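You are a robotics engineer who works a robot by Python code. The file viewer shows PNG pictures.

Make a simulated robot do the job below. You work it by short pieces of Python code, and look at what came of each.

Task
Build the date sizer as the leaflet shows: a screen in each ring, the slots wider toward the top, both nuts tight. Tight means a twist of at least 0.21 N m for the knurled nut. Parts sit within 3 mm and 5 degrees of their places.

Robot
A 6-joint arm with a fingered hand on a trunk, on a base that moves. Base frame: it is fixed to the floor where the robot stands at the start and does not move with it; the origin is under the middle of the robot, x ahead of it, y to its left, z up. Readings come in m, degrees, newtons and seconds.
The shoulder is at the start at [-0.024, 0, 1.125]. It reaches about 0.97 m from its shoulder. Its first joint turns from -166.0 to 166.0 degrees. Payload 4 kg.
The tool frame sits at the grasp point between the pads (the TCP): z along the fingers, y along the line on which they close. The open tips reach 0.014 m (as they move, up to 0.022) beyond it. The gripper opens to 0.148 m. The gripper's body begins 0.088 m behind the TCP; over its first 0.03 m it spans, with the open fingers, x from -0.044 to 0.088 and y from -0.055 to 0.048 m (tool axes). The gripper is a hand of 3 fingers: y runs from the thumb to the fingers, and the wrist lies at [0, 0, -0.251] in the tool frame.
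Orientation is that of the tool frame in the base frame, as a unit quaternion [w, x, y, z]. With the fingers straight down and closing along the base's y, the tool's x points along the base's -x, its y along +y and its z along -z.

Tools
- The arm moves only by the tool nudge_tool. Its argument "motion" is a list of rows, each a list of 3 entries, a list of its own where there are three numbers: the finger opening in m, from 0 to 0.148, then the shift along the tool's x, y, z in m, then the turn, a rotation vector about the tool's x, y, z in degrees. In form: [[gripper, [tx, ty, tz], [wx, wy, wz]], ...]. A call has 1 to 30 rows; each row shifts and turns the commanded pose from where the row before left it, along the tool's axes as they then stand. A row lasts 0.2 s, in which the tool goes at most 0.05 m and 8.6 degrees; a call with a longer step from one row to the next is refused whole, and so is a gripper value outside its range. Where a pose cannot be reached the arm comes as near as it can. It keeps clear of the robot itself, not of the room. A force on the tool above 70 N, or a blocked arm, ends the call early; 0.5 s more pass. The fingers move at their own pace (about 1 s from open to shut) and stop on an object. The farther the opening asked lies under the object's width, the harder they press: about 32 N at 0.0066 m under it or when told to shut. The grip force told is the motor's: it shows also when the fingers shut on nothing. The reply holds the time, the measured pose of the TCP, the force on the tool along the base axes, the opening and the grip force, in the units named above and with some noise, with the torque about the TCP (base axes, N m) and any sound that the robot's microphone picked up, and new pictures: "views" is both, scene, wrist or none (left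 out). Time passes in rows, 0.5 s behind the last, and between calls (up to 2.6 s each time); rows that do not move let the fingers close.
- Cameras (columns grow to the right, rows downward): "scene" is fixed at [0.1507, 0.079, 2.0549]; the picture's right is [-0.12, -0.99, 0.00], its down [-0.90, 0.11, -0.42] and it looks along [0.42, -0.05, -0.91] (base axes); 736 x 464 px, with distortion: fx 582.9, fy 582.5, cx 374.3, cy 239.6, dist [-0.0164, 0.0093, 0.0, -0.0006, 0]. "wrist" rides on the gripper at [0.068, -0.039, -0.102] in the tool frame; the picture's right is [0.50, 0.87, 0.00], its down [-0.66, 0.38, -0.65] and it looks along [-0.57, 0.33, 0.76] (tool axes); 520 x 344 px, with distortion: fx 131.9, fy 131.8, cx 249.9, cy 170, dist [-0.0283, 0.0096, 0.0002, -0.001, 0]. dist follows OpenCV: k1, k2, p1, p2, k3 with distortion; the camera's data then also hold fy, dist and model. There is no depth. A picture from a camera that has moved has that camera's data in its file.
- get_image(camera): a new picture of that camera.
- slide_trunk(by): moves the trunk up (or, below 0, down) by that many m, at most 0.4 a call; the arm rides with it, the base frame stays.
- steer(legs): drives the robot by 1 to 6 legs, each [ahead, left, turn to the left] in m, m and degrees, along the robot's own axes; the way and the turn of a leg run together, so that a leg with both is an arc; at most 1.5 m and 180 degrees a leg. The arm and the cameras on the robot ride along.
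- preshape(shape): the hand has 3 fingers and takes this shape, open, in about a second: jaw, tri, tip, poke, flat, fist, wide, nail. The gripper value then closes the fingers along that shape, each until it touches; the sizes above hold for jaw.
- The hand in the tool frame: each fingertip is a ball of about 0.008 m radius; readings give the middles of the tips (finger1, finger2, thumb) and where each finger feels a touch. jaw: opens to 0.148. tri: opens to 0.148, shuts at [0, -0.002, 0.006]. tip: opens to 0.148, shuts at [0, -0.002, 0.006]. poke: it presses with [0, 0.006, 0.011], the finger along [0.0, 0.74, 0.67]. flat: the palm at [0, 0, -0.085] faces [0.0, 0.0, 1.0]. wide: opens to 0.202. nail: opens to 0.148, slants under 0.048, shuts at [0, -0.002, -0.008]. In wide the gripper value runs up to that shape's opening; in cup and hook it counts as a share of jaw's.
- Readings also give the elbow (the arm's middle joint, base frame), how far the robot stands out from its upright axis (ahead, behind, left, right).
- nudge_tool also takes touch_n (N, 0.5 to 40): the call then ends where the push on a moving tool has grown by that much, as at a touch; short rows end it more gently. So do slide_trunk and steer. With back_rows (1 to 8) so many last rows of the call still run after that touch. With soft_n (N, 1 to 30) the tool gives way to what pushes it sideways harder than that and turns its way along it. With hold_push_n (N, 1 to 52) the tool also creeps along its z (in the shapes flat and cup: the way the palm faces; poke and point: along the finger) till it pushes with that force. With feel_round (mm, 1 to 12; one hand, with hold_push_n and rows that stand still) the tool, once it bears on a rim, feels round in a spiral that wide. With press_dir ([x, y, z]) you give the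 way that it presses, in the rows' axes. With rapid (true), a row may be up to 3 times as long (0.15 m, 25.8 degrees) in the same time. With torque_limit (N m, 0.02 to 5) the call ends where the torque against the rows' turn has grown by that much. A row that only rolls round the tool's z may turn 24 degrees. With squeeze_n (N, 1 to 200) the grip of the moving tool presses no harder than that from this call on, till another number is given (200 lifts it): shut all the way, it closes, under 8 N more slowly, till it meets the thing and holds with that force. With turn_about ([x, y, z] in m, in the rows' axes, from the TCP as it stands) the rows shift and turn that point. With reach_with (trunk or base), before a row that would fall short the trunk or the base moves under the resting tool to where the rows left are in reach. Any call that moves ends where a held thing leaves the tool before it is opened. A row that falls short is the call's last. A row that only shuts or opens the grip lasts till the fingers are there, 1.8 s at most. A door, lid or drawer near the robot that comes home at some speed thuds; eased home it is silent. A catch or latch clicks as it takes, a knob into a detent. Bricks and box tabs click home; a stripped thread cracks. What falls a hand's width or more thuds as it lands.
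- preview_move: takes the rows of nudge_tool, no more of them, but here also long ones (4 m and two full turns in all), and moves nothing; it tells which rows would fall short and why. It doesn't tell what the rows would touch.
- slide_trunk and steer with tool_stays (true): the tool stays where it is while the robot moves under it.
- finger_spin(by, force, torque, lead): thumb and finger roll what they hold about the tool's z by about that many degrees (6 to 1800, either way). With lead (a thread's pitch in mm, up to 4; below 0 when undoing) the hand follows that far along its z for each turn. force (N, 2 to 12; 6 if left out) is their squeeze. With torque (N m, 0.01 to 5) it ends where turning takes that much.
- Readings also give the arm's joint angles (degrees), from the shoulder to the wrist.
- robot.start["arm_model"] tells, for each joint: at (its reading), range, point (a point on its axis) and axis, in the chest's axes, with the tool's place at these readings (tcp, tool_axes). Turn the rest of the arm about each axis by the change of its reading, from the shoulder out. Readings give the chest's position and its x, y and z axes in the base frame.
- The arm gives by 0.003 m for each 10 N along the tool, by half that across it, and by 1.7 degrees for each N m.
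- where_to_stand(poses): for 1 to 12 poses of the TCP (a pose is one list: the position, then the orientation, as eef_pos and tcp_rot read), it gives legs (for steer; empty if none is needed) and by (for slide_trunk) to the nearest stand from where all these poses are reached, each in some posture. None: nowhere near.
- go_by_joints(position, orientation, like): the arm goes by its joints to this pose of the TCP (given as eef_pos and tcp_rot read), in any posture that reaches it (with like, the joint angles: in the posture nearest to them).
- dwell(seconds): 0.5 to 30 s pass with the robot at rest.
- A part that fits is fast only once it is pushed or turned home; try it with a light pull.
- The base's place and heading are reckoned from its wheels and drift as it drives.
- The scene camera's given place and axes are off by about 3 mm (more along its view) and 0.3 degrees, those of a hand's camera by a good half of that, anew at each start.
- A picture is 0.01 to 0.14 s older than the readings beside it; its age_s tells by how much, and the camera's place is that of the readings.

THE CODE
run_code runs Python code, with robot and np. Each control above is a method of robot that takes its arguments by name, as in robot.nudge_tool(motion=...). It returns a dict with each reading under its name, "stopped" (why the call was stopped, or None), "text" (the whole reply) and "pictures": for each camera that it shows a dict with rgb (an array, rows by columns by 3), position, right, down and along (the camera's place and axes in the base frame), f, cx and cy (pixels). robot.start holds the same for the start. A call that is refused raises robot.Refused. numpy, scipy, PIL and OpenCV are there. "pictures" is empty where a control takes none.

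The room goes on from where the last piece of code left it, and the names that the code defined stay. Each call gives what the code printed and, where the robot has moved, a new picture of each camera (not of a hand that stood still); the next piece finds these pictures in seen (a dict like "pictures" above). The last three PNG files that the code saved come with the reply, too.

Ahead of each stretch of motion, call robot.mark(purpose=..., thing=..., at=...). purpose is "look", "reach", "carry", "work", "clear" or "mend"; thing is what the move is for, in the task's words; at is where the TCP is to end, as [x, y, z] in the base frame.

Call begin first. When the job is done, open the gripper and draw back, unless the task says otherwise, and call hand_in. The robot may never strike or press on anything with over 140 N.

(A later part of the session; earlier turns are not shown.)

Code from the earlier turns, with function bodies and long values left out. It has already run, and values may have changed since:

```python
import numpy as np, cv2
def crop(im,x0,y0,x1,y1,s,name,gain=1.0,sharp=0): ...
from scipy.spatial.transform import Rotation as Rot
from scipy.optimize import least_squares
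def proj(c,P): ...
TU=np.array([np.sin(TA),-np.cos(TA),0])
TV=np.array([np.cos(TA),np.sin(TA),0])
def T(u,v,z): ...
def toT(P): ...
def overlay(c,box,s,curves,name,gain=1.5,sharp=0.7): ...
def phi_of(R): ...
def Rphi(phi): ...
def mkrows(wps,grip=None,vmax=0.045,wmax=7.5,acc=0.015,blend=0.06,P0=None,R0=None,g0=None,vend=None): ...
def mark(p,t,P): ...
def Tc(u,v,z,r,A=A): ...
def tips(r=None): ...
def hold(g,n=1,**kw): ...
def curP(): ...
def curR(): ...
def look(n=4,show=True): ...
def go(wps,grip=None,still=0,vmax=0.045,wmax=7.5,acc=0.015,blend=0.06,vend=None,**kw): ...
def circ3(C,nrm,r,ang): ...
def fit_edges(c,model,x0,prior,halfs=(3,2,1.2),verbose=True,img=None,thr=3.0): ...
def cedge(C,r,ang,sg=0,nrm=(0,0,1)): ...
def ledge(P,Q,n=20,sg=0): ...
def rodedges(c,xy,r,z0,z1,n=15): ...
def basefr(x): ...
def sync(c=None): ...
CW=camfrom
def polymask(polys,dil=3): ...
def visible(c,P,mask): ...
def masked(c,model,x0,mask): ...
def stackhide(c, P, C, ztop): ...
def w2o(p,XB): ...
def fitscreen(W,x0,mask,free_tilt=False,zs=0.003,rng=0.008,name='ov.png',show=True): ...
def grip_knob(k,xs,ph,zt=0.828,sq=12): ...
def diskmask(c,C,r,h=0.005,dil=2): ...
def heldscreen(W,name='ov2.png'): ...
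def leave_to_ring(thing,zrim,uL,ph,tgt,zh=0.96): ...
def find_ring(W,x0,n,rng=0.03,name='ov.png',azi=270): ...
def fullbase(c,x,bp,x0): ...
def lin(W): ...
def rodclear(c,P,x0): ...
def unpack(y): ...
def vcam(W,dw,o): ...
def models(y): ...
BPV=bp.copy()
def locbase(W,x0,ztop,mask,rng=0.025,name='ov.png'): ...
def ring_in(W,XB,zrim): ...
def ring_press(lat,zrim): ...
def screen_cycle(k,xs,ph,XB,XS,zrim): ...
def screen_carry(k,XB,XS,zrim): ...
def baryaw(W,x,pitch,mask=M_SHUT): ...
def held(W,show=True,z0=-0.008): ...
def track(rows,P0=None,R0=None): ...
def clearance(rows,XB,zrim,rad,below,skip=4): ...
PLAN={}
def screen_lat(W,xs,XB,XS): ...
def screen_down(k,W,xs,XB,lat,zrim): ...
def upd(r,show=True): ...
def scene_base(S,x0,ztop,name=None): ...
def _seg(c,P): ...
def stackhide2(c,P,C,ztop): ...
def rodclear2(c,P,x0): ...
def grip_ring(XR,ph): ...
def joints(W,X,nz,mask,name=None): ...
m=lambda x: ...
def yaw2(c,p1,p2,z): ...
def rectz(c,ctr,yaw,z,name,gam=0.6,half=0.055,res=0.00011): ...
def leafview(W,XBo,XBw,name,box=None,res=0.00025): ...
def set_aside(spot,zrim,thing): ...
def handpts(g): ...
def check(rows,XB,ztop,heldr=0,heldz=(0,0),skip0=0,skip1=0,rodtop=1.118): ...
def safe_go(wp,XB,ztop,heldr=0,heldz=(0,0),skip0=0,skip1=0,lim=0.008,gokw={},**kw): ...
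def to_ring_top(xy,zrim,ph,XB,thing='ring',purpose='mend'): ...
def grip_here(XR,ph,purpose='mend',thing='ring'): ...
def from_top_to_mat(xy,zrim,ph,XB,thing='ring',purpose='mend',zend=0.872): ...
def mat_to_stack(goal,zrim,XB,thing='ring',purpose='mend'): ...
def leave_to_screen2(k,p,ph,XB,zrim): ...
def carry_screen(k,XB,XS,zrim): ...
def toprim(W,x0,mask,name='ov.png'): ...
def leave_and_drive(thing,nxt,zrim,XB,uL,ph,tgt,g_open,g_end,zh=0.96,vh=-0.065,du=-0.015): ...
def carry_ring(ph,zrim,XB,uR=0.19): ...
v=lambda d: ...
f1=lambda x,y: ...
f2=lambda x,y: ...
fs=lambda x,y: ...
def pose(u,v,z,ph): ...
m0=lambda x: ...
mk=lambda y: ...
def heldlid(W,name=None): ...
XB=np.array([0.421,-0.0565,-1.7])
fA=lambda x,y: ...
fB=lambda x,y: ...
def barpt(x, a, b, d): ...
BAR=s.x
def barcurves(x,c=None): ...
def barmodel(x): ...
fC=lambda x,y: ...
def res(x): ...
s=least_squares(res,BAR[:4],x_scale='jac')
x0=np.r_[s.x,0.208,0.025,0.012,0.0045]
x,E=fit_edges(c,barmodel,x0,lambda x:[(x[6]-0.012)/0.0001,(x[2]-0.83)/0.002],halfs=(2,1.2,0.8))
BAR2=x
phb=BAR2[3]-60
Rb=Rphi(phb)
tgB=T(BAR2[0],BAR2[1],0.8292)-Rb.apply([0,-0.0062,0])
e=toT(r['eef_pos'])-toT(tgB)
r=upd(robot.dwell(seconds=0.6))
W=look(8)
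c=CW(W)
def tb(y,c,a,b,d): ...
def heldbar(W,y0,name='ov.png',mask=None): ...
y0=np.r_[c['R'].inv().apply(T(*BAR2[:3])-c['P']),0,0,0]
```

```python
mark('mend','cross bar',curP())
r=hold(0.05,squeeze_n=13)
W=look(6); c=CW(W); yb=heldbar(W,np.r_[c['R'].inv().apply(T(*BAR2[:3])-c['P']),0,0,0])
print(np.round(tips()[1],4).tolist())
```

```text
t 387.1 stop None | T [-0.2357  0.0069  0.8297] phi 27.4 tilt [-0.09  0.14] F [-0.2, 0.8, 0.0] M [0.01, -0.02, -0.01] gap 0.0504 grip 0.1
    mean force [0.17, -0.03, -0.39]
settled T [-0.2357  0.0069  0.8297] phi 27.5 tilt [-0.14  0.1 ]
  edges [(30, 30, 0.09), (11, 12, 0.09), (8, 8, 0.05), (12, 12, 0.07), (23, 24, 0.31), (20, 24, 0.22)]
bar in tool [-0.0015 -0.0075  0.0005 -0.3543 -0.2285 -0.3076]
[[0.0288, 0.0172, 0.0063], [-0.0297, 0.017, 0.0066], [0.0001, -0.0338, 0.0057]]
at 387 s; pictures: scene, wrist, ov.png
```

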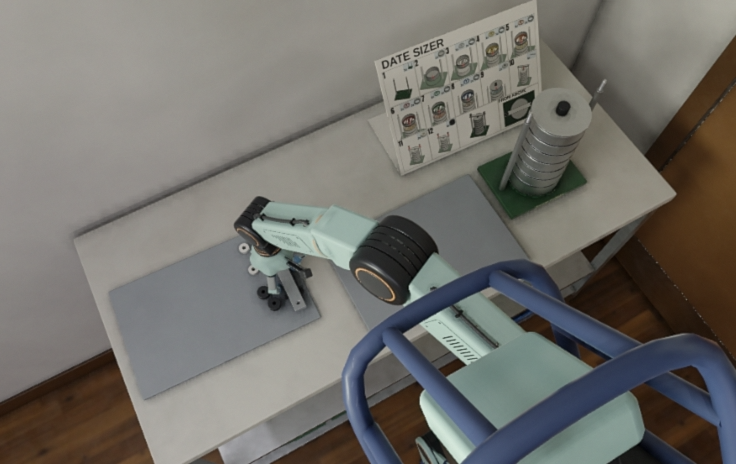

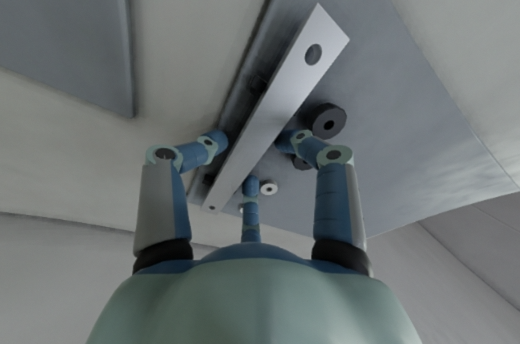

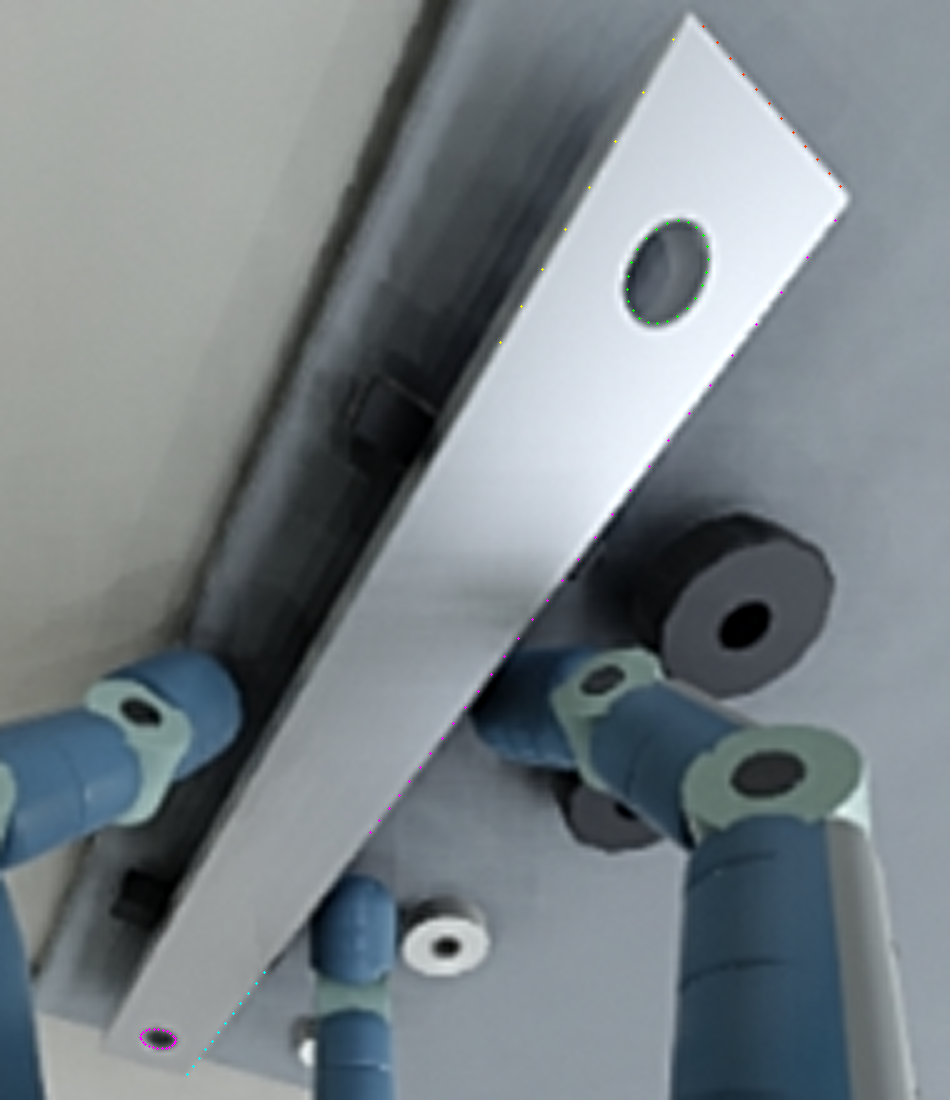

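```python
r=hold(0.033,4,squeeze_n=13); print(np.round(tips()[1],4).tolist())
W=look(8); c=CW(W); yb=heldbar(W,np.r_[yb[:3],0,0,0]); WB3=W
```

```text
t 389.0 stop None | T [-0.2357  0.007   0.8297] phi 27.4 tilt [-0.09  0.14] F [-0.1, -0.3, 0.3] M [-0.01, -0.01, -0.01] gap 0.034 grip 2.7
    mean force [0.16, -0.11, -0.01]
    touch [[0.0155, 0.0057, 0.0047], [-0.0176, 0.0059, 0.0046], [0.0002, -0.0199, 0.0063]]
[[0.0156, 0.0115, 0.0039], [-0.0178, 0.0123, 0.0056], [-0.0001, -0.0258, 0.0059]]
settled T [-0.2357  0.007   0.8297] phi 27.5 tilt [-0.11  0.12]
  edges [(30, 30, 0.1), (11, 12, 0.08), (8, 8, 0.11), (12, 12, 0.08), (24, 24, 0.35), (22, 24, 0.29)]
bar in tool [-0.0019 -0.0073  0.0003  0.076   0.0768 -0.4936]
at 389 s; pictures: scene, wrist, ov.png
```

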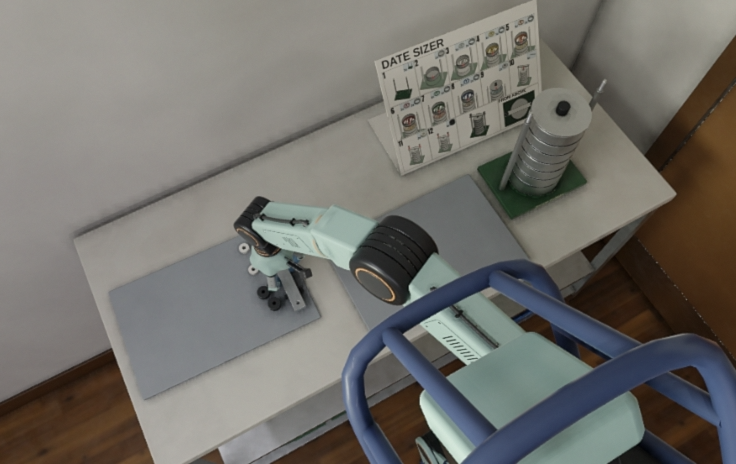

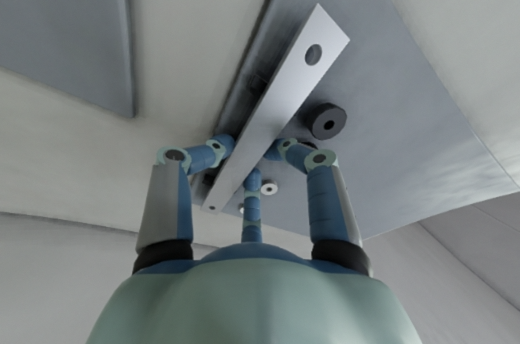

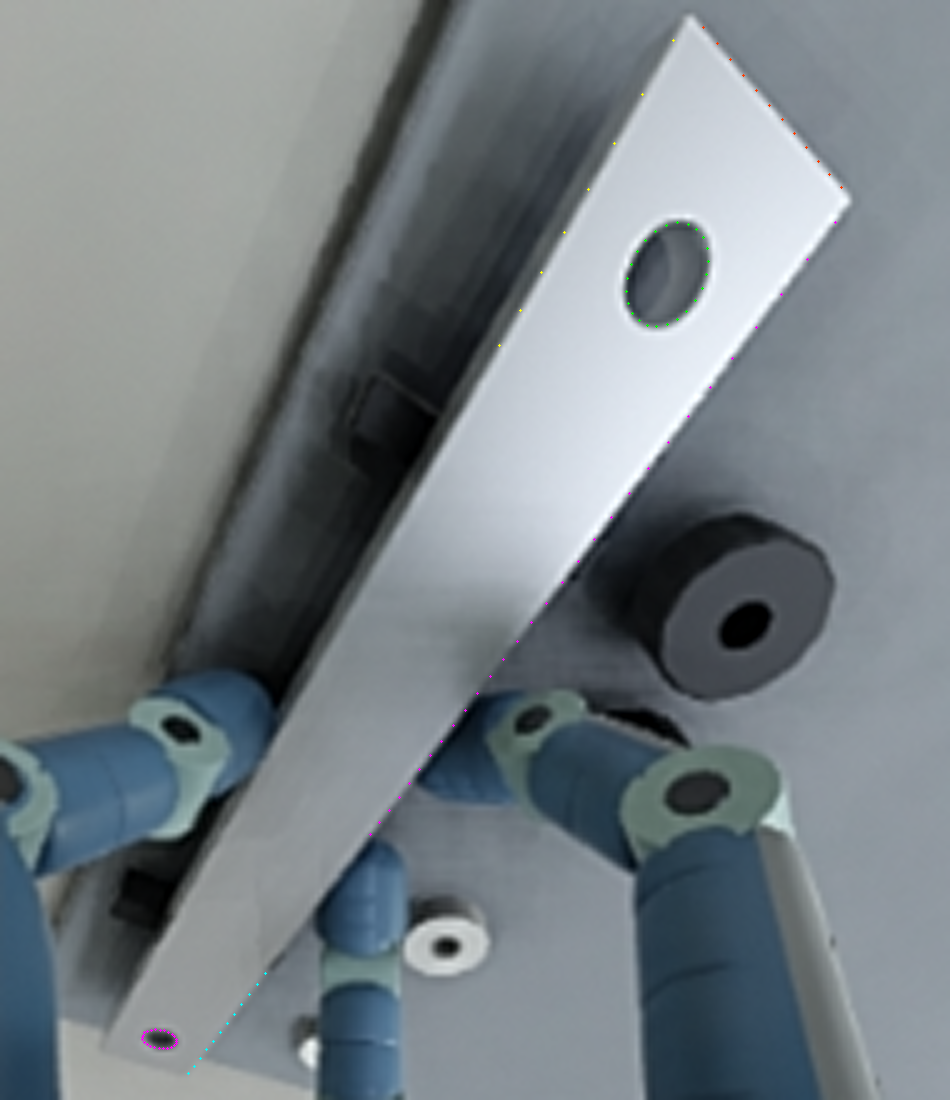

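```python
r=hold(0.0298,3,squeeze_n=6); print(np.round(tips()[1],4).tolist())
W=look(8); c=CW(W); yb=heldbar(W,np.r_[yb[:3],0,0,0]); WB3=W
```

```text
t 389.8 stop None | T [-0.2357  0.0069  0.8298] phi 27.4 tilt [-0.09  0.14] F [0.6, -0.2, -0.2] M [-0.02, -0.03, -0.01] gap 0.0332 grip 6.1
    mean force [0.74, -0.37, 0.18]
    touch [[0.0186, 0.0057, 0.0049], [-0.0205, 0.006, 0.0048], [-0.0007, -0.02, 0.006]]
[[0.0175, 0.0118, 0.0046], [-0.0197, 0.0119, 0.0049], [-0.0001, -0.0258, 0.0059]]
settled T [-0.2357  0.0069  0.8298] phi 27.5 tilt [-0.12  0.11]
  edges [(30, 30, 0.08), (11, 12, 0.11), (8, 8, 0.05), (12, 12, 0.04), (21, 24, 0.24), (19, 24, 0.16)]
bar in tool [-0.0015 -0.007   0.0007 -0.3631 -0.3841 -0.4011]
at 390 s; pictures: scene, wrist, ov.png
```

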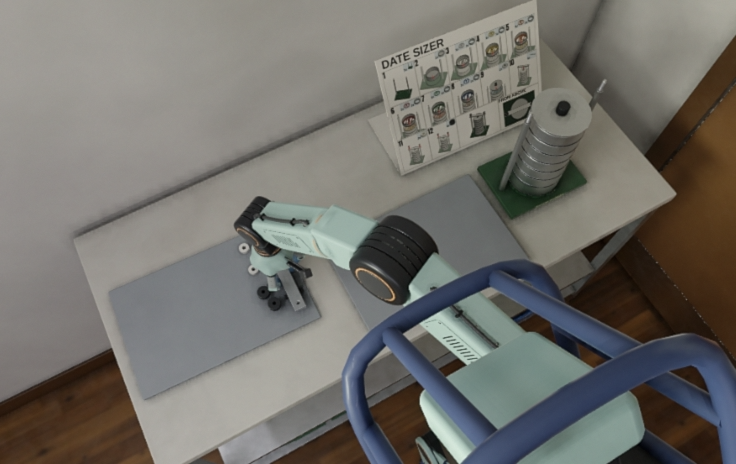

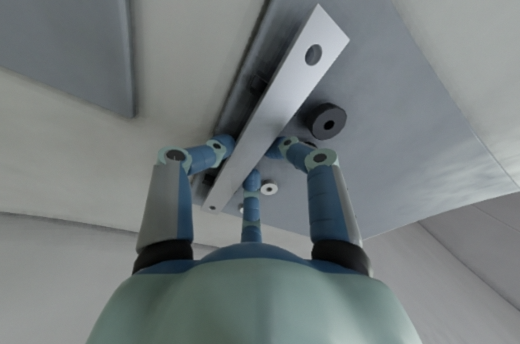

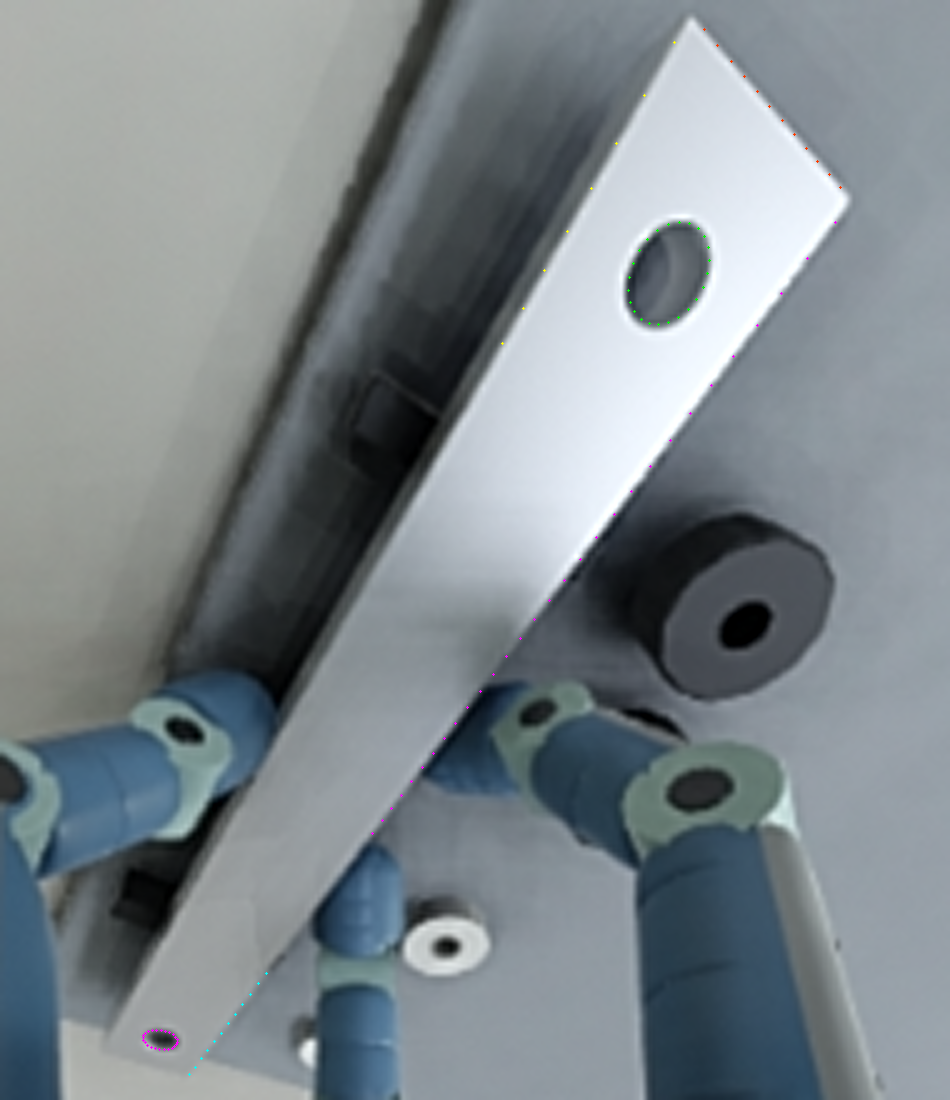

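```python
P=toT(curP()); mark('carry','cross bar',T(0.421,-0.0565,1.097))
r=go([(T(P[0],P[1],P[2]+0.025),None)],grip=0.0298,vmax=0.012,acc=0.004,vend=0.006,still=2); print(np.round(tips()[1],4).tolist())
W=look(8); c=CW(W); yb=heldbar(W,np.r_[yb[:3],0,0,0]); WB4=W
```

```text
t 391.1 stop None | T [-0.2367  0.0086  0.8543] phi 27.4 tilt [-0.09  0.14] F [-0.5, 0.4, -2.3] M [0.04, -0.01, 0.04] gap 0.0329 grip 6.2
    mean force [-0.03, -0.08, -1.24]
    touch [[0.018, 0.0053, 0.005], [-0.0198, 0.0059, 0.0048], [-0.0001, -0.0203, 0.0058]]
[[0.0176, 0.0109, 0.0054], [-0.0197, 0.0119, 0.0049], [-0.0001, -0.0258, 0.0059]]
settled T [-0.2367  0.0086  0.8543] phi 27.4 tilt [-0.14  0.15]
  edges [(30, 30, 0.09), (10, 12, 0.06), (8, 8, 0.02), (12, 12, 0.05), (19, 24, 0.21), (19, 24, 0.26)]
bar in tool [-0.0012 -0.0071  0.0012 -0.7028 -0.7985 -0.7933]
at 391 s; pictures: scene, wrist, ov.png
```

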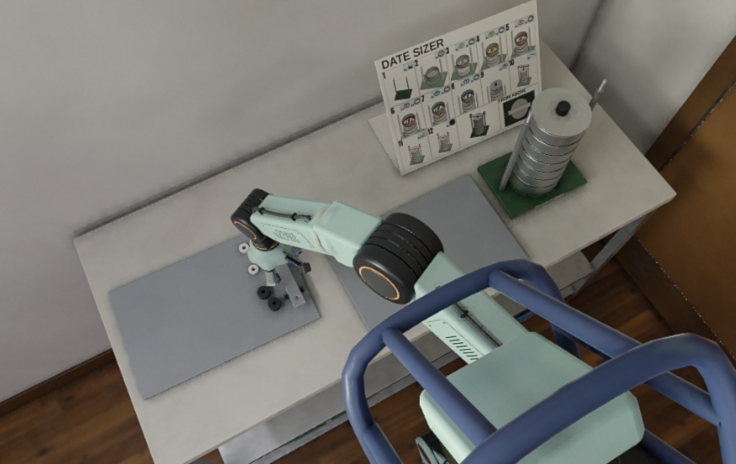

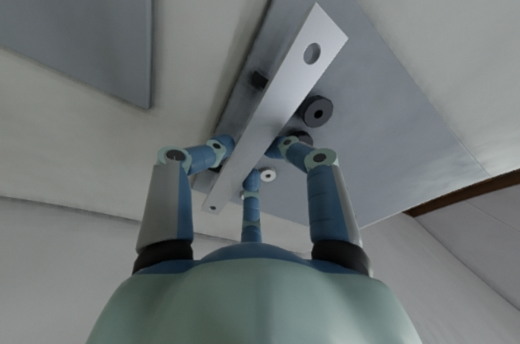

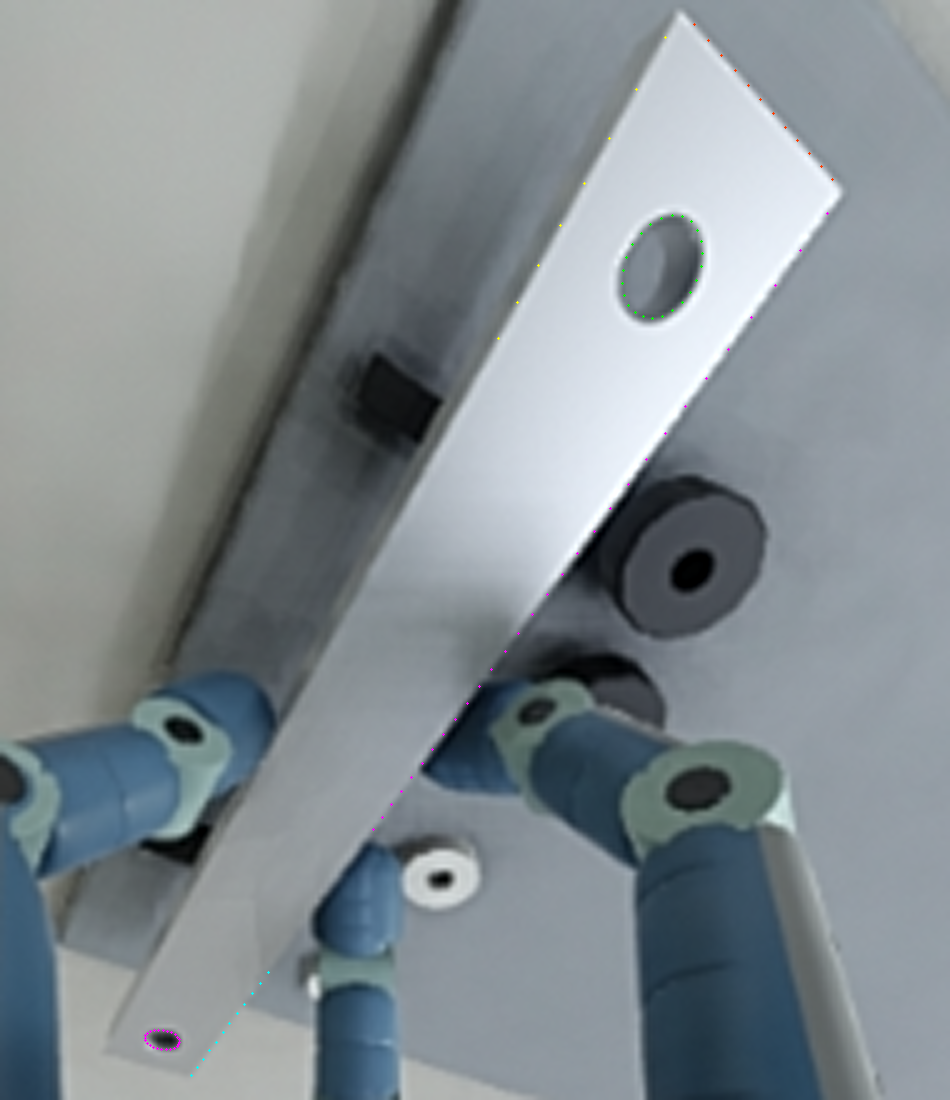

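```python
def barm(c,y,D):
    L,Wd,rh,Th=D; nrm=(c['R']*Rot.from_rotvec(y[3:6],degrees=True)).apply([0,0,-1])
    ed=lambda a0,b0,a1,b1,n,d=0:ledge(tb(y,c,a0,b0,d),tb(y,c,a1,b1,d),n)
    return [ed(-L/2+0.002,Wd/2,-0.025,Wd/2,30),ed(0.055,Wd/2,L/2-0.002,Wd/2,10),ed(-L/2+0.002,-Wd/2,-0.07,-Wd/2,12),ed(-L/2,-Wd/2+0.002,-L/2,Wd/2-0.002,12),ed(-0.06,-Wd/2,-0.02,-Wd/2,12,Th)]+[cedge(tb(y,c,a,0,0),rh,np.r_[0:360:15],0,nrm) for a in (-0.09,0.09)]
c=CW(WB3); up=c['R'].inv().apply([0,0,-1]); r0=np.degrees([-up[1],up[0]]); print('level rot',r0)
z,E=fit_edges(c,lambda z:barm(c,z[:6],z[6:]),np.r_[-0.0015,-0.007,0.0007,r0,-0.4,0.2096,0.026,0.0046,0.012],lambda z:[(z[3]-r0[0])/0.03,(z[4]-r0[1])/0.03,(z[9]-0.012)/0.002],halfs=(1.5,1,0.8)); print(z.round(4)); DB=z[6:]; yb0=z[:6]
def heldbar(W,y0,name='ov.png'):
    c=CW(W); y,E=fit_edges(c,lambda y:barm(c,y,DB),y0,lambda y:[(y[2]-y0[2])/0.0007,(y[3]-y0[3])/1.5,(y[4]-y0[4])/1.5],halfs=(2,1.2,0.8)); print('bar in tool',y.round(4))
    if name: overlay(c,(180,0,370,220),5,[q[0] for q in barm(c,y,DB)],name,1.2)
    return y
yb=heldbar(WB4,yb0)
sync(); P=toT(curP()); ph=XB[2]-60+yb[5]; rel=Rphi(ph).apply(yb[:3]); tg=XB[:2]-[rel@TU,rel@TV]; PLAN['tg']=tg; print(ph,tg)
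wp=[(T(P[0]+0.005,P[1]-0.005,0.905),None),(T(0.14,-0.06,1.157),-52),(T(tg[0],tg[1],1.157),ph),(T(tg[0],tg[1],1.139),ph)]
kw=dict(grip=0.0298,blend=0.04,acc=0.008,vmax=0.04,wmax=6,vend=0.003)
rows=mkrows(wp,**kw); print(len(rows),robot.preview_move(motion=rows[:30])['text'])
C,eu,ev=basefr(XB); dm=9; vm=-9
for Pp,Rp in track(rows):
    Q=Pp+Rp.apply([[a,b-0.007,0.013] for a in np.linspace(-0.106,0.106,43) for b in (-0.013,0.013)])
    for s_ in (1,-1):
        A=C+s_*0.09*eu; dm=min(dm,np.hypot(np.maximum(np.hypot(Q[:,0]-A[0],Q[:,1]-A[1])-0.007,0),np.maximum(Q[:,2]-1.114,0)).min())
    q=np.array([toT(p) for p in Q]); 
    if (q[:,0]>0.1).any(): vm=max(vm,q[q[:,0]>0.1,1].max())
print('rod clearance',dm,'max v near leaflet',vm)
```

```text
level rot [0.12212329 0.10324609]
  edges [(29, 30, 0.09), (10, 10, 0.1), (12, 12, 0.05), (12, 12, 0.0), (12, 12, 0.01), (24, 24, 0.05), (17, 24, 0.19)]
[-0.0019 -0.0071  0.      0.1221  0.1043 -0.5876  0.2095  0.0257  0.0047
  0.0129]
  edges [(29, 30, 0.1), (9, 10, 0.09), (12, 12, 0.11), (12, 12, 0.09), (12, 12, 0.1), (24, 24, 0.1), (18, 24, 0.29)]
bar in tool [-0.0017 -0.0072  0.0005  0.0471 -0.2025 -1.024 ]
-62.7240249684237 [ 0.41960782 -0.04918198]
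27 every row is in reach
fingertips at the last pose, as now bent (base frame): [[0.861, -0.387, 1.138], [0.874, -0.423, 1.138], [0.831, -0.416, 1.137]]
rod clearance 0.012785155448540917 max v near leaflet 0.01653868301355513
at 391 s; pictures: scene, wrist, ov.png
```

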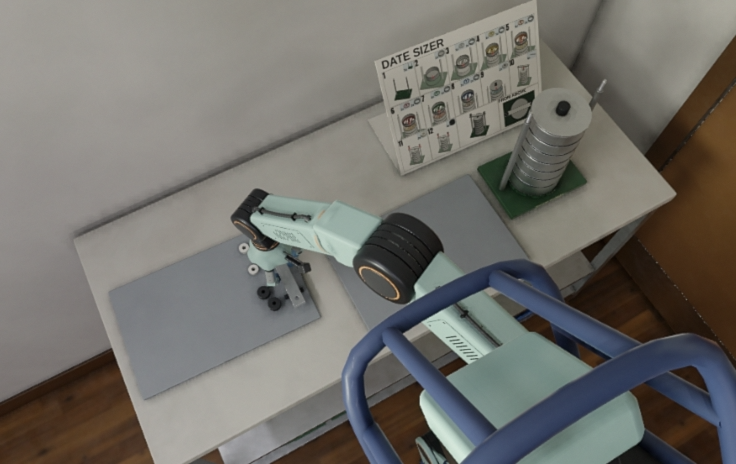

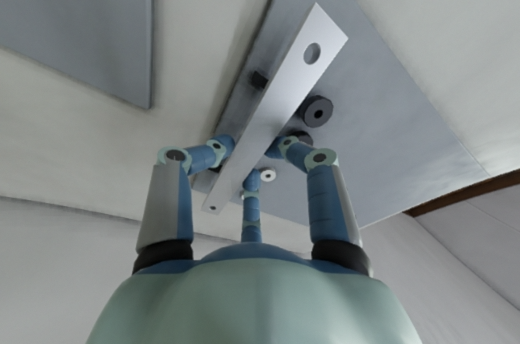

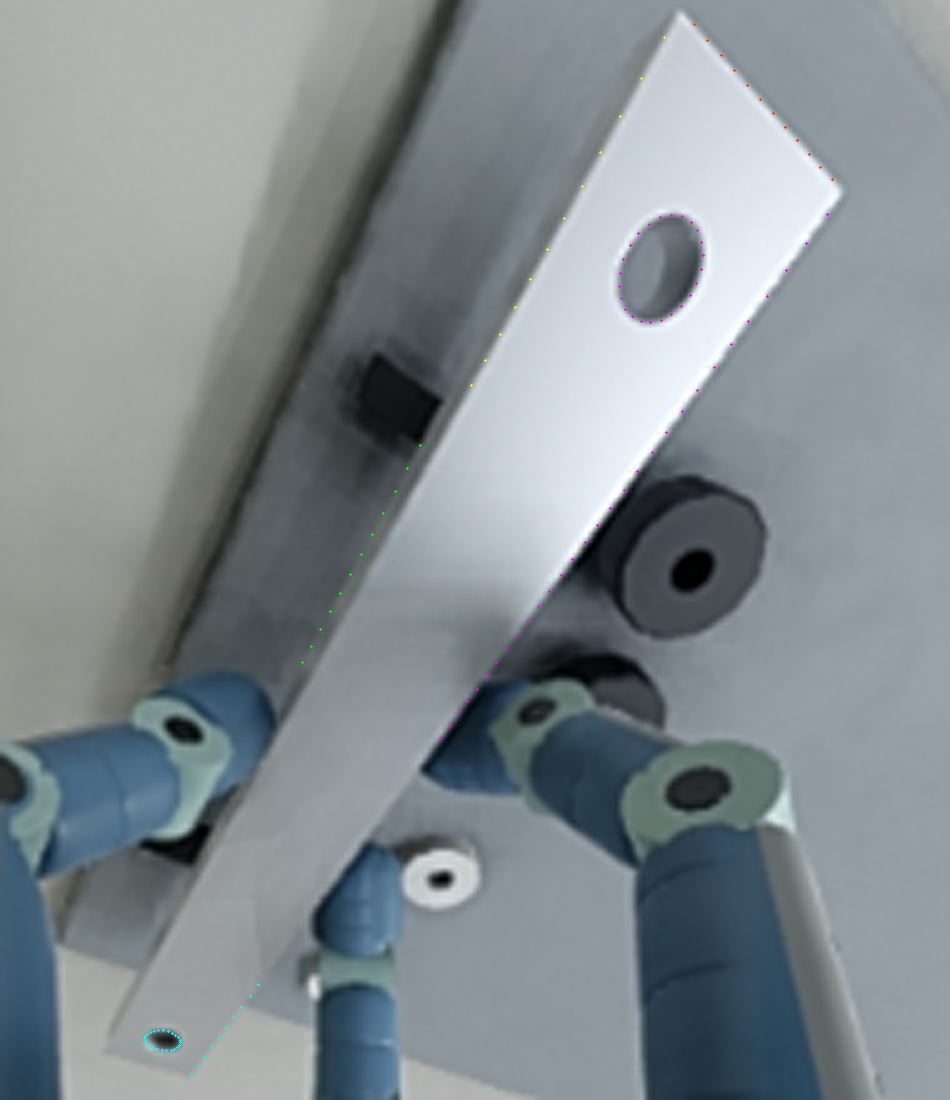

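```python
mark('carry','cross bar',T(tg[0],tg[1],1.098))
r=go(wp,**kw); print(r['joint angles'],np.round(tips()[1],4).tolist())
W=look(10); WB5=W; c=CW(W); yb=heldbar(W,yb,name=None)
def rodcurves(X):
    C,eu,ev=basefr(X); out=[]
    for s_ in (1,-1):
        a=toT(C+s_*0.09*eu); out.append(np.vstack([Tc(a[0],a[1],z,r_,np.r_[0:360:20]) for z,r_ in ((1.085,0.007),(1.114,0.003),(1.04,0.007),(0.95,0.007))]))
    return out
overlay(c,(130,0,390,230),4,rodcurves(XB)+[q[0] for q in barm(c,yb,DB)[-2:]],'ov.png',1.2)
print([toT(tb(yb,c,a,0,0.012)).round(4) for a in (-0.09,0.09)],[toT(C+s_*0.09*eu).round(4) for s_ in (-1,1)])
```

```text
t 396.8 stop None | T [ 0.42   -0.0515  1.1428] phi -62.4 tilt [ 0.19 -0.29] F [0.0, -0.4, -1.4] M [0.0, -0.04, 0.04] gap 0.0328 grip 5.8
    touch [[0.0182, 0.0052, 0.0059], [-0.0189, 0.0056, 0.0045], [-0.0003, -0.0196, 0.0057]]
[38.6, 39.2, 0.0, 45.7, 4.4, 89.0, -35.9] [[0.0176, 0.0109, 0.0054], [-0.0182, 0.0116, 0.0044], [-0.0001, -0.0258, 0.0059]]
settled T [ 0.42   -0.0515  1.1428] phi -62.5 tilt [ 0.2  -0.18]
  edges [(22, 30, 0.1), (10, 10, 0.1), (12, 12, 0.05), (12, 12, 0.05), (11, 12, 0.11), (23, 24, 0.17), (24, 24, 0.31)]
bar in tool [-0.0017 -0.0074  0.0009 -1.228   0.2505 -1.2354]
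[array([ 0.3314, -0.0567,  1.13  ]), array([ 0.5113, -0.0607,  1.1298])] [array([ 0.331 , -0.0538,  0.    ]), array([ 0.511 , -0.0592,  0.    ])]
at 397 s; pictures: scene, wrist, ov.png
```

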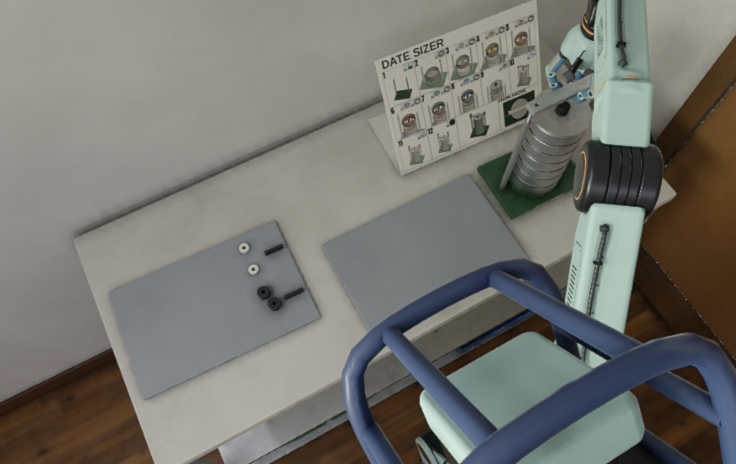

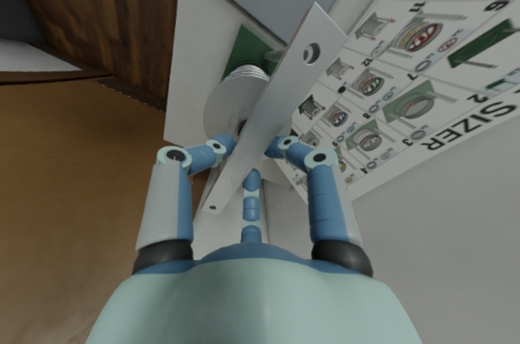

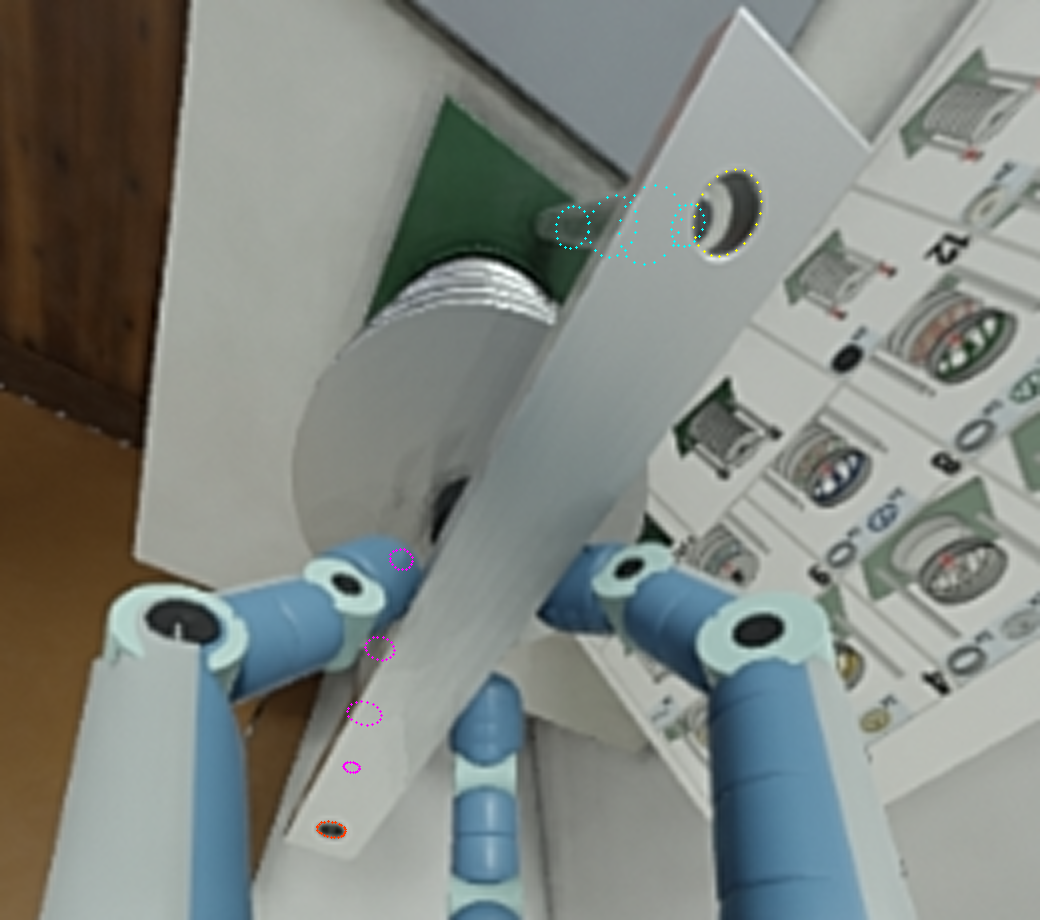

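```python
print(BPV)
def polyfrom(c,P3,dil=3): return polymask([cv2.convexHull(proj(c,np.array(P3)).astype(np.float32))[:,0,:]],dil)
M_BAR=polyfrom(c,[tb(yb,c,a,b,d) for a in (-0.105,0.105) for b in (-0.013,0.013) for d in (0,0.012)],2)
overlay(c,(250,20,345,90),11,rodcurves(XB)+[q[0] for q in barm(c,yb,DB)[-2:]]+[circ3(tb(yb,c,-0.09,0,0.012),(0,0,1),0.0046,np.r_[0:360:10])],'a.png',1.5)
overlay(c,(185,130,260,220),11,rodcurves(XB)+[q[0] for q in barm(c,yb,DB)[-2:]],'b.png',1.5)
```

```text
[0.10977621 0.07974704 0.81415371 0.08991157 0.00693425 0.01269274]
at 397 s; pictures: a.png, b.png
```

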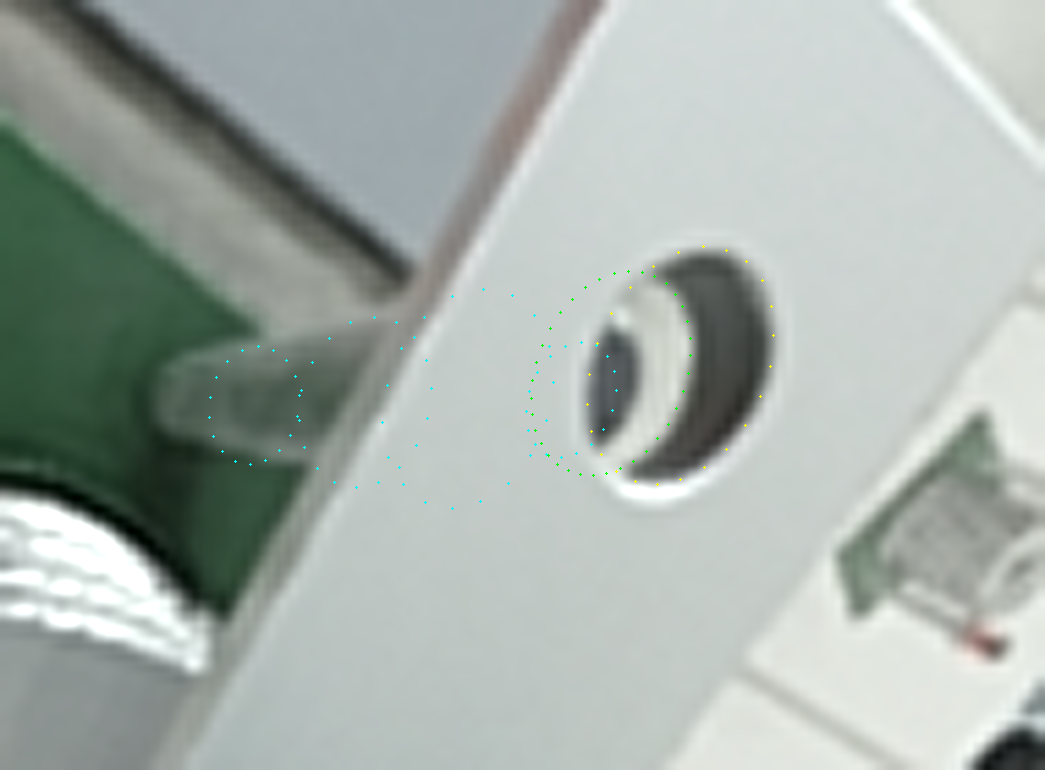

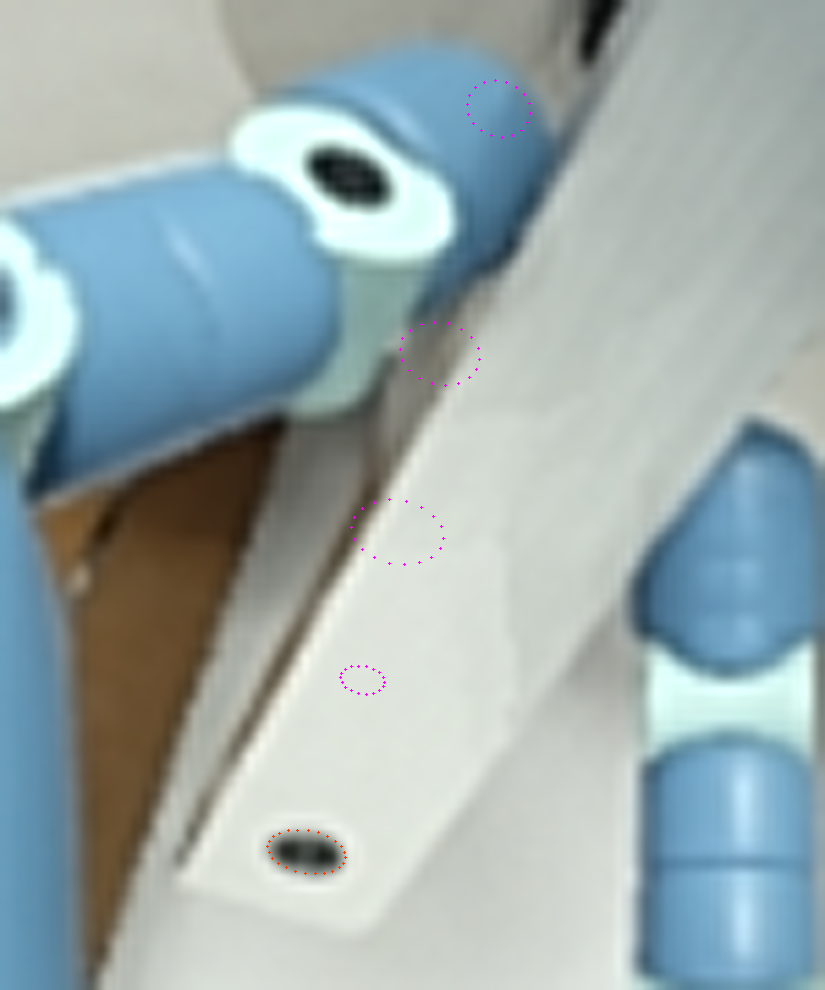

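```python
M_H=polymask([[(150,145),(232,128),(242,145),(225,168),(190,180),(190,260),(125,270)],[(265,140),(290,130),(340,148),(375,275),(305,255),(305,178),(270,162)],[(240,165),(265,165),(265,245),(240,245)]],2)
def mall(x,x1):
    C,eu,ev=basefr(x); out=fullbase(c,x,BPV,x1)[:2]+rodedges(c,(C-0.09*eu)[:2],0.00693,0.83,1.06,40)
    out.append(cedge(C+x[3]*TU+x[4]*TV+[0,0,1.063],0.0625,np.r_[0:360:4]))
    return out
x1=np.r_[XB,-0.0003,0.0005]
keep=[visible(c,P,M_H|M_BAR)&(~stackhide(c,P,T(XB[0],XB[1],0),1.063) if j<2 else True) for j,(P,Pn,sg) in enumerate(mall(x1,XB))]
A=basefr(XB)[0]-0.09*basefr(XB)[1]
keep[1]&=np.linalg.norm(proj(c,mall(x1,XB)[1][0])-proj(c,A+[0,0,0.95]),axis=1)>10
def mm_(x):
    C,eu,ev=basefr(x); return [(P[k],Pn[k],sg) for (P,Pn,sg),k in zip(mall(x,XB),keep) if k.sum()>1]+[cedge(C-0.09*eu+[0,0,1.1135],x[5],np.r_[70:170:10])]
x,E=fit_edges(c,mm_,np.r_[x1,0.0037],lambda x:[(x[2]+1.7)/0.15,(x[3]+0.0003)/0.0003,(x[4]-0.0005)/0.0003,(x[5]-0.0036)/0.0003],halfs=(2,1.2,1),thr=2); print(x.round(4)); X5=x[:3]
overlay(c,(195,15,335,150),7,[q[0] for q in mm_(x)],'ov.png',1.5)
C,eu,ev=basefr(X5); H=[toT(tb(yb,c,a,0,0.012)) for a in (-0.09,0.09)]; Sx=[toT(C+s_*0.09*eu) for s_ in (-1,1)]
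print([ (s_-h_)[:2].round(4) for h_,s_ in zip(H,Sx)])
```

```text
edges [(18, 20, 0.3), (14, 15, 0.11), (23, 35, 0.12), (27, 27, 0.28), (30, 35, 0.1), (8, 10, 0.31)]
[ 0.4197 -0.0554 -0.5678  0.0016  0.0005  0.0046]
[array([-0.0017,  0.0022]), array([-0.0016,  0.0045])]
at 397 s; pictures: ov.png
```

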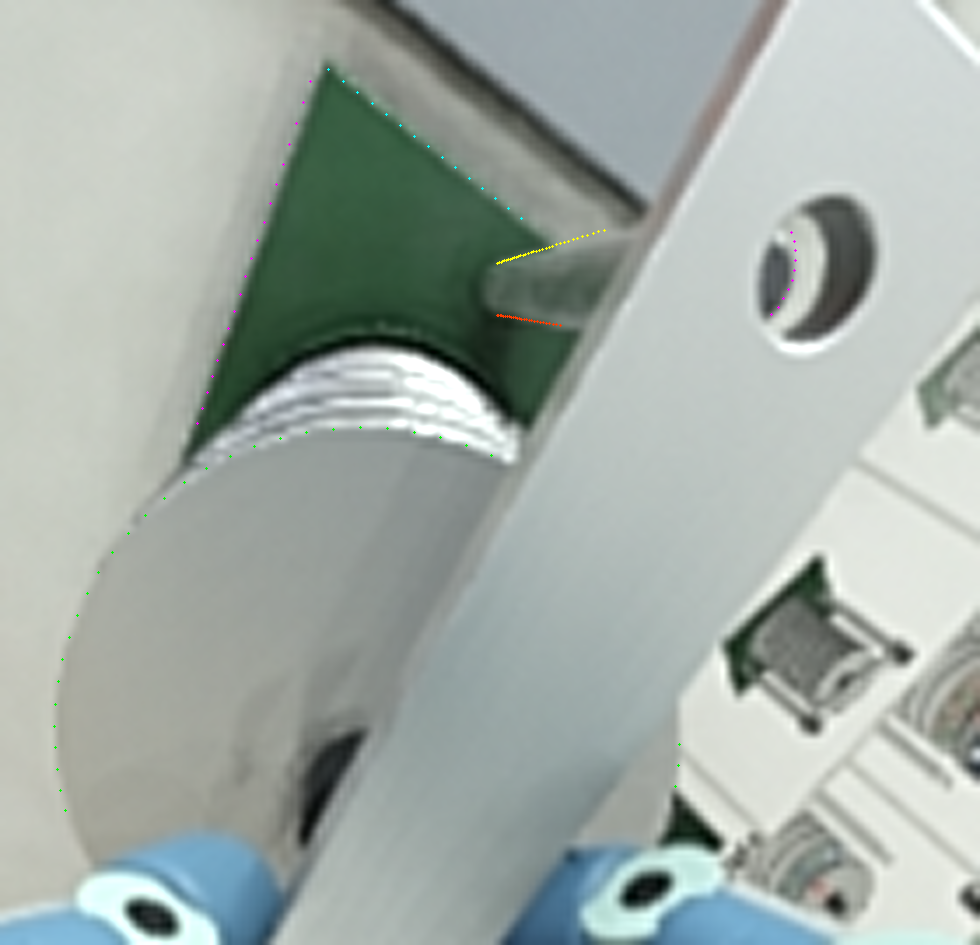

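```python
A=toT(basefr(XB)[0]-0.09*basefr(XB)[1])
for r_ in (0.0034,0.0037,0.004):
    s,E=fit_edges(c,lambda s:[cedge(T(s[0],s[1],1.1138),r_,np.r_[75:175:8])],[A[0]-0.0005,A[1]+0.0003],lambda s:[(s[0]-A[0])/0.003,(s[1]-A[1])/0.003],halfs=(2,1.2,1),thr=2); print(r_,s.round(4),'minus hole',(s-H[0][:2]).round(4))
m0=lambda x:[cedge(T(x[0],x[1],x[2]),0.0625,np.r_[0:360:3])]; x0=np.array([0.4207,-0.056,1.063])
xl_,E=fit_edges(c,masked(c,m0,x0,M_H|M_BAR),x0,lambda x:[(x[2]-1.063)/0.001],halfs=(2,1.2,1),thr=2); print('lid',xl_.round(4),'bar mid',(0.5*(H[0]+H[1])).round(4))
overlay(c,(295,35,330,70),25,[cedge(T(s[0],s[1],1.1138),r_,np.r_[0:360:8])[0]]+[q[0] for q in barm(c,yb,DB)[-2:]]+[circ3(tb(yb,c,-0.09,0,0.012),(0,0,1),0.0046,np.r_[0:360:10])],'a.png',1.3,0.3)
```

```text
edges [(13, 13, 0.01)]
0.0034 [ 0.33   -0.0531] minus hole [-0.0014  0.0036]
  edges [(13, 13, 0.08)]
0.0037 [ 0.3301 -0.0534] minus hole [-0.0013  0.0033]
  edges [(13, 13, 0.1)]
0.004 [ 0.3303 -0.0537] minus hole [-0.0011  0.003 ]
  edges [(37, 46, 0.17)]
lid [ 0.4214 -0.0549  1.0622] bar mid [ 0.4214 -0.0587  1.1299]
at 397 s; pictures: a.png
```

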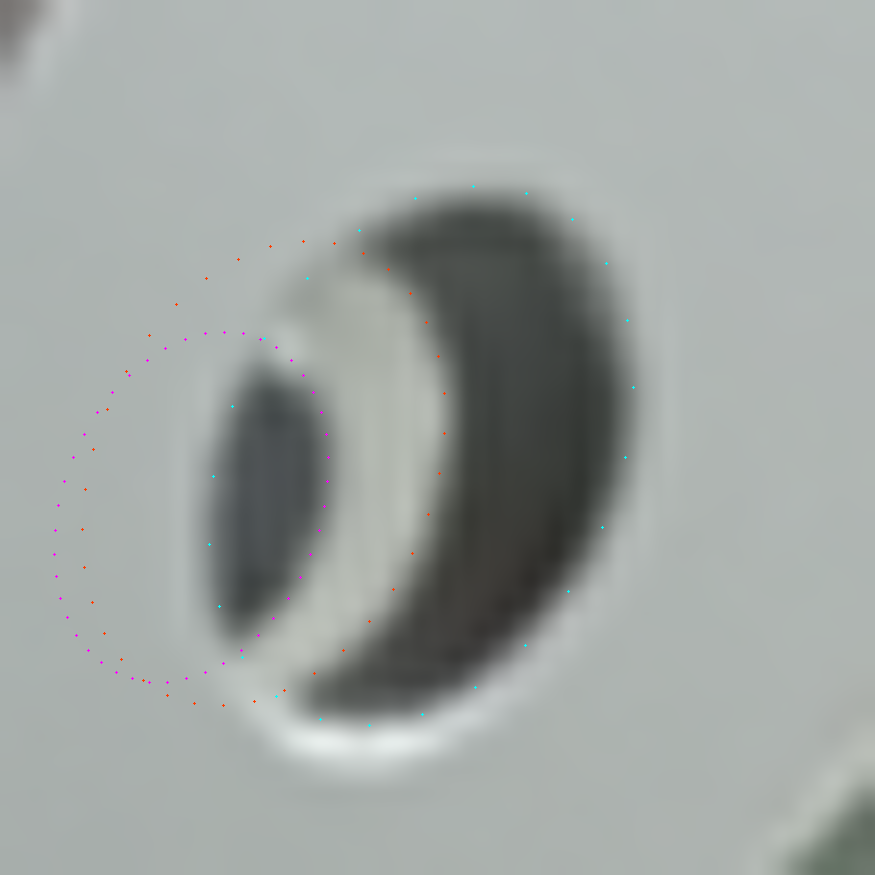

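```python
sync(); P=toT(curP()); ph=phi_of(curR())-0.43; mark('carry','cross bar',T(P[0]-0.0006,P[1]+0.0027,1.098))
r=go([(T(P[0]-0.0006,P[1]+0.0027,P[2]-0.012),Rot.from_rotvec([0,0,-0.43],degrees=True)*curR())],grip=0.0298,vmax=0.006,acc=0.004,vend=0.003,still=1)
def bar_vs_studs(name='a.png'):
    global yb,W,c,H
    W=look(10); c=CW(W); yb=heldbar(W,np.r_[yb[:3],0.5*yb[3],yb[4:]],name=None); H=[toT(tb(yb,c,a,0,0.012)) for a in (-0.09,0.09)]
    print('holes',[h.round(4) for h in H],'yaw',np.degrees(np.arctan2(H[1][1]-H[0][1],H[1][0]-H[0][0])).round(2))
    s,E=fit_edges(c,lambda s:[cedge(T(s[0],s[1],1.1138),0.0036,np.r_[50:200:8])],[0.3301,-0.0534],lambda s:[(s[0]-0.3301)/0.003,(s[1]+0.0534)/0.003],halfs=(2,1.2,1),thr=2); print('stud',s.round(4),'minus hole',(s-H[0][:2]).round(4))
    overlay(c,(295,35,330,70),25,[cedge(T(s[0],s[1],1.1138),0.0036,np.r_[0:360:8])[0]]+[q[0] for q in barm(c,yb,DB)[-2:]]+[circ3(tb(yb,c,-0.09,0,0.012),(0,0,1),0.0046,np.r_[0:360:10])],name,1.3,0.3)
    x0=np.array([0.4207,-0.056,1.063]); xl_,E=fit_edges(c,masked(c,m0,x0,M_H|M_BAR),x0,lambda x:[(x[2]-1.063)/0.001],halfs=(2,1.2,1),thr=2); print('lid',xl_.round(4),'minus bar mid',(xl_-0.5*(H[0]+H[1])).round(4))
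bar_vs_studs()
```

```text
t 397.7 stop None | T [ 0.4186 -0.0479  1.1297] phi -63.0 tilt [ 0.28 -0.23] F [0.9, -0.1, -1.2] M [-0.01, -0.01, 0.0] gap 0.0328 grip 6.2
    touch [[0.0178, 0.006, 0.0063], [-0.0194, 0.0063, 0.0048], [0.0001, -0.0198, 0.006]]
settled T [ 0.4186 -0.0479  1.1297] phi -63.0 tilt [ 0.19 -0.17]
  edges [(21, 30, 0.17), (10, 10, 0.0), (12, 12, 0.01), (12, 12, 0.03), (12, 12, 0.1), (23, 24, 0.25), (24, 24, 0.32)]
bar in tool [-0.0017 -0.0073  0.0009 -1.3194  0.243  -1.265 ]
holes [array([ 0.3299, -0.0524,  1.1169]), array([ 0.5099, -0.0578,  1.1168])] yaw -1.71
  edges [(18, 19, 0.1)]
stud [ 0.33   -0.0533] minus hole [ 0.     -0.0009]
  edges [(38, 44, 0.14)]
lid [ 0.4212 -0.0548  1.0632] minus bar mid [ 0.0013  0.0003 -0.0536]
at 398 s; pictures: scene, wrist, a.png
```

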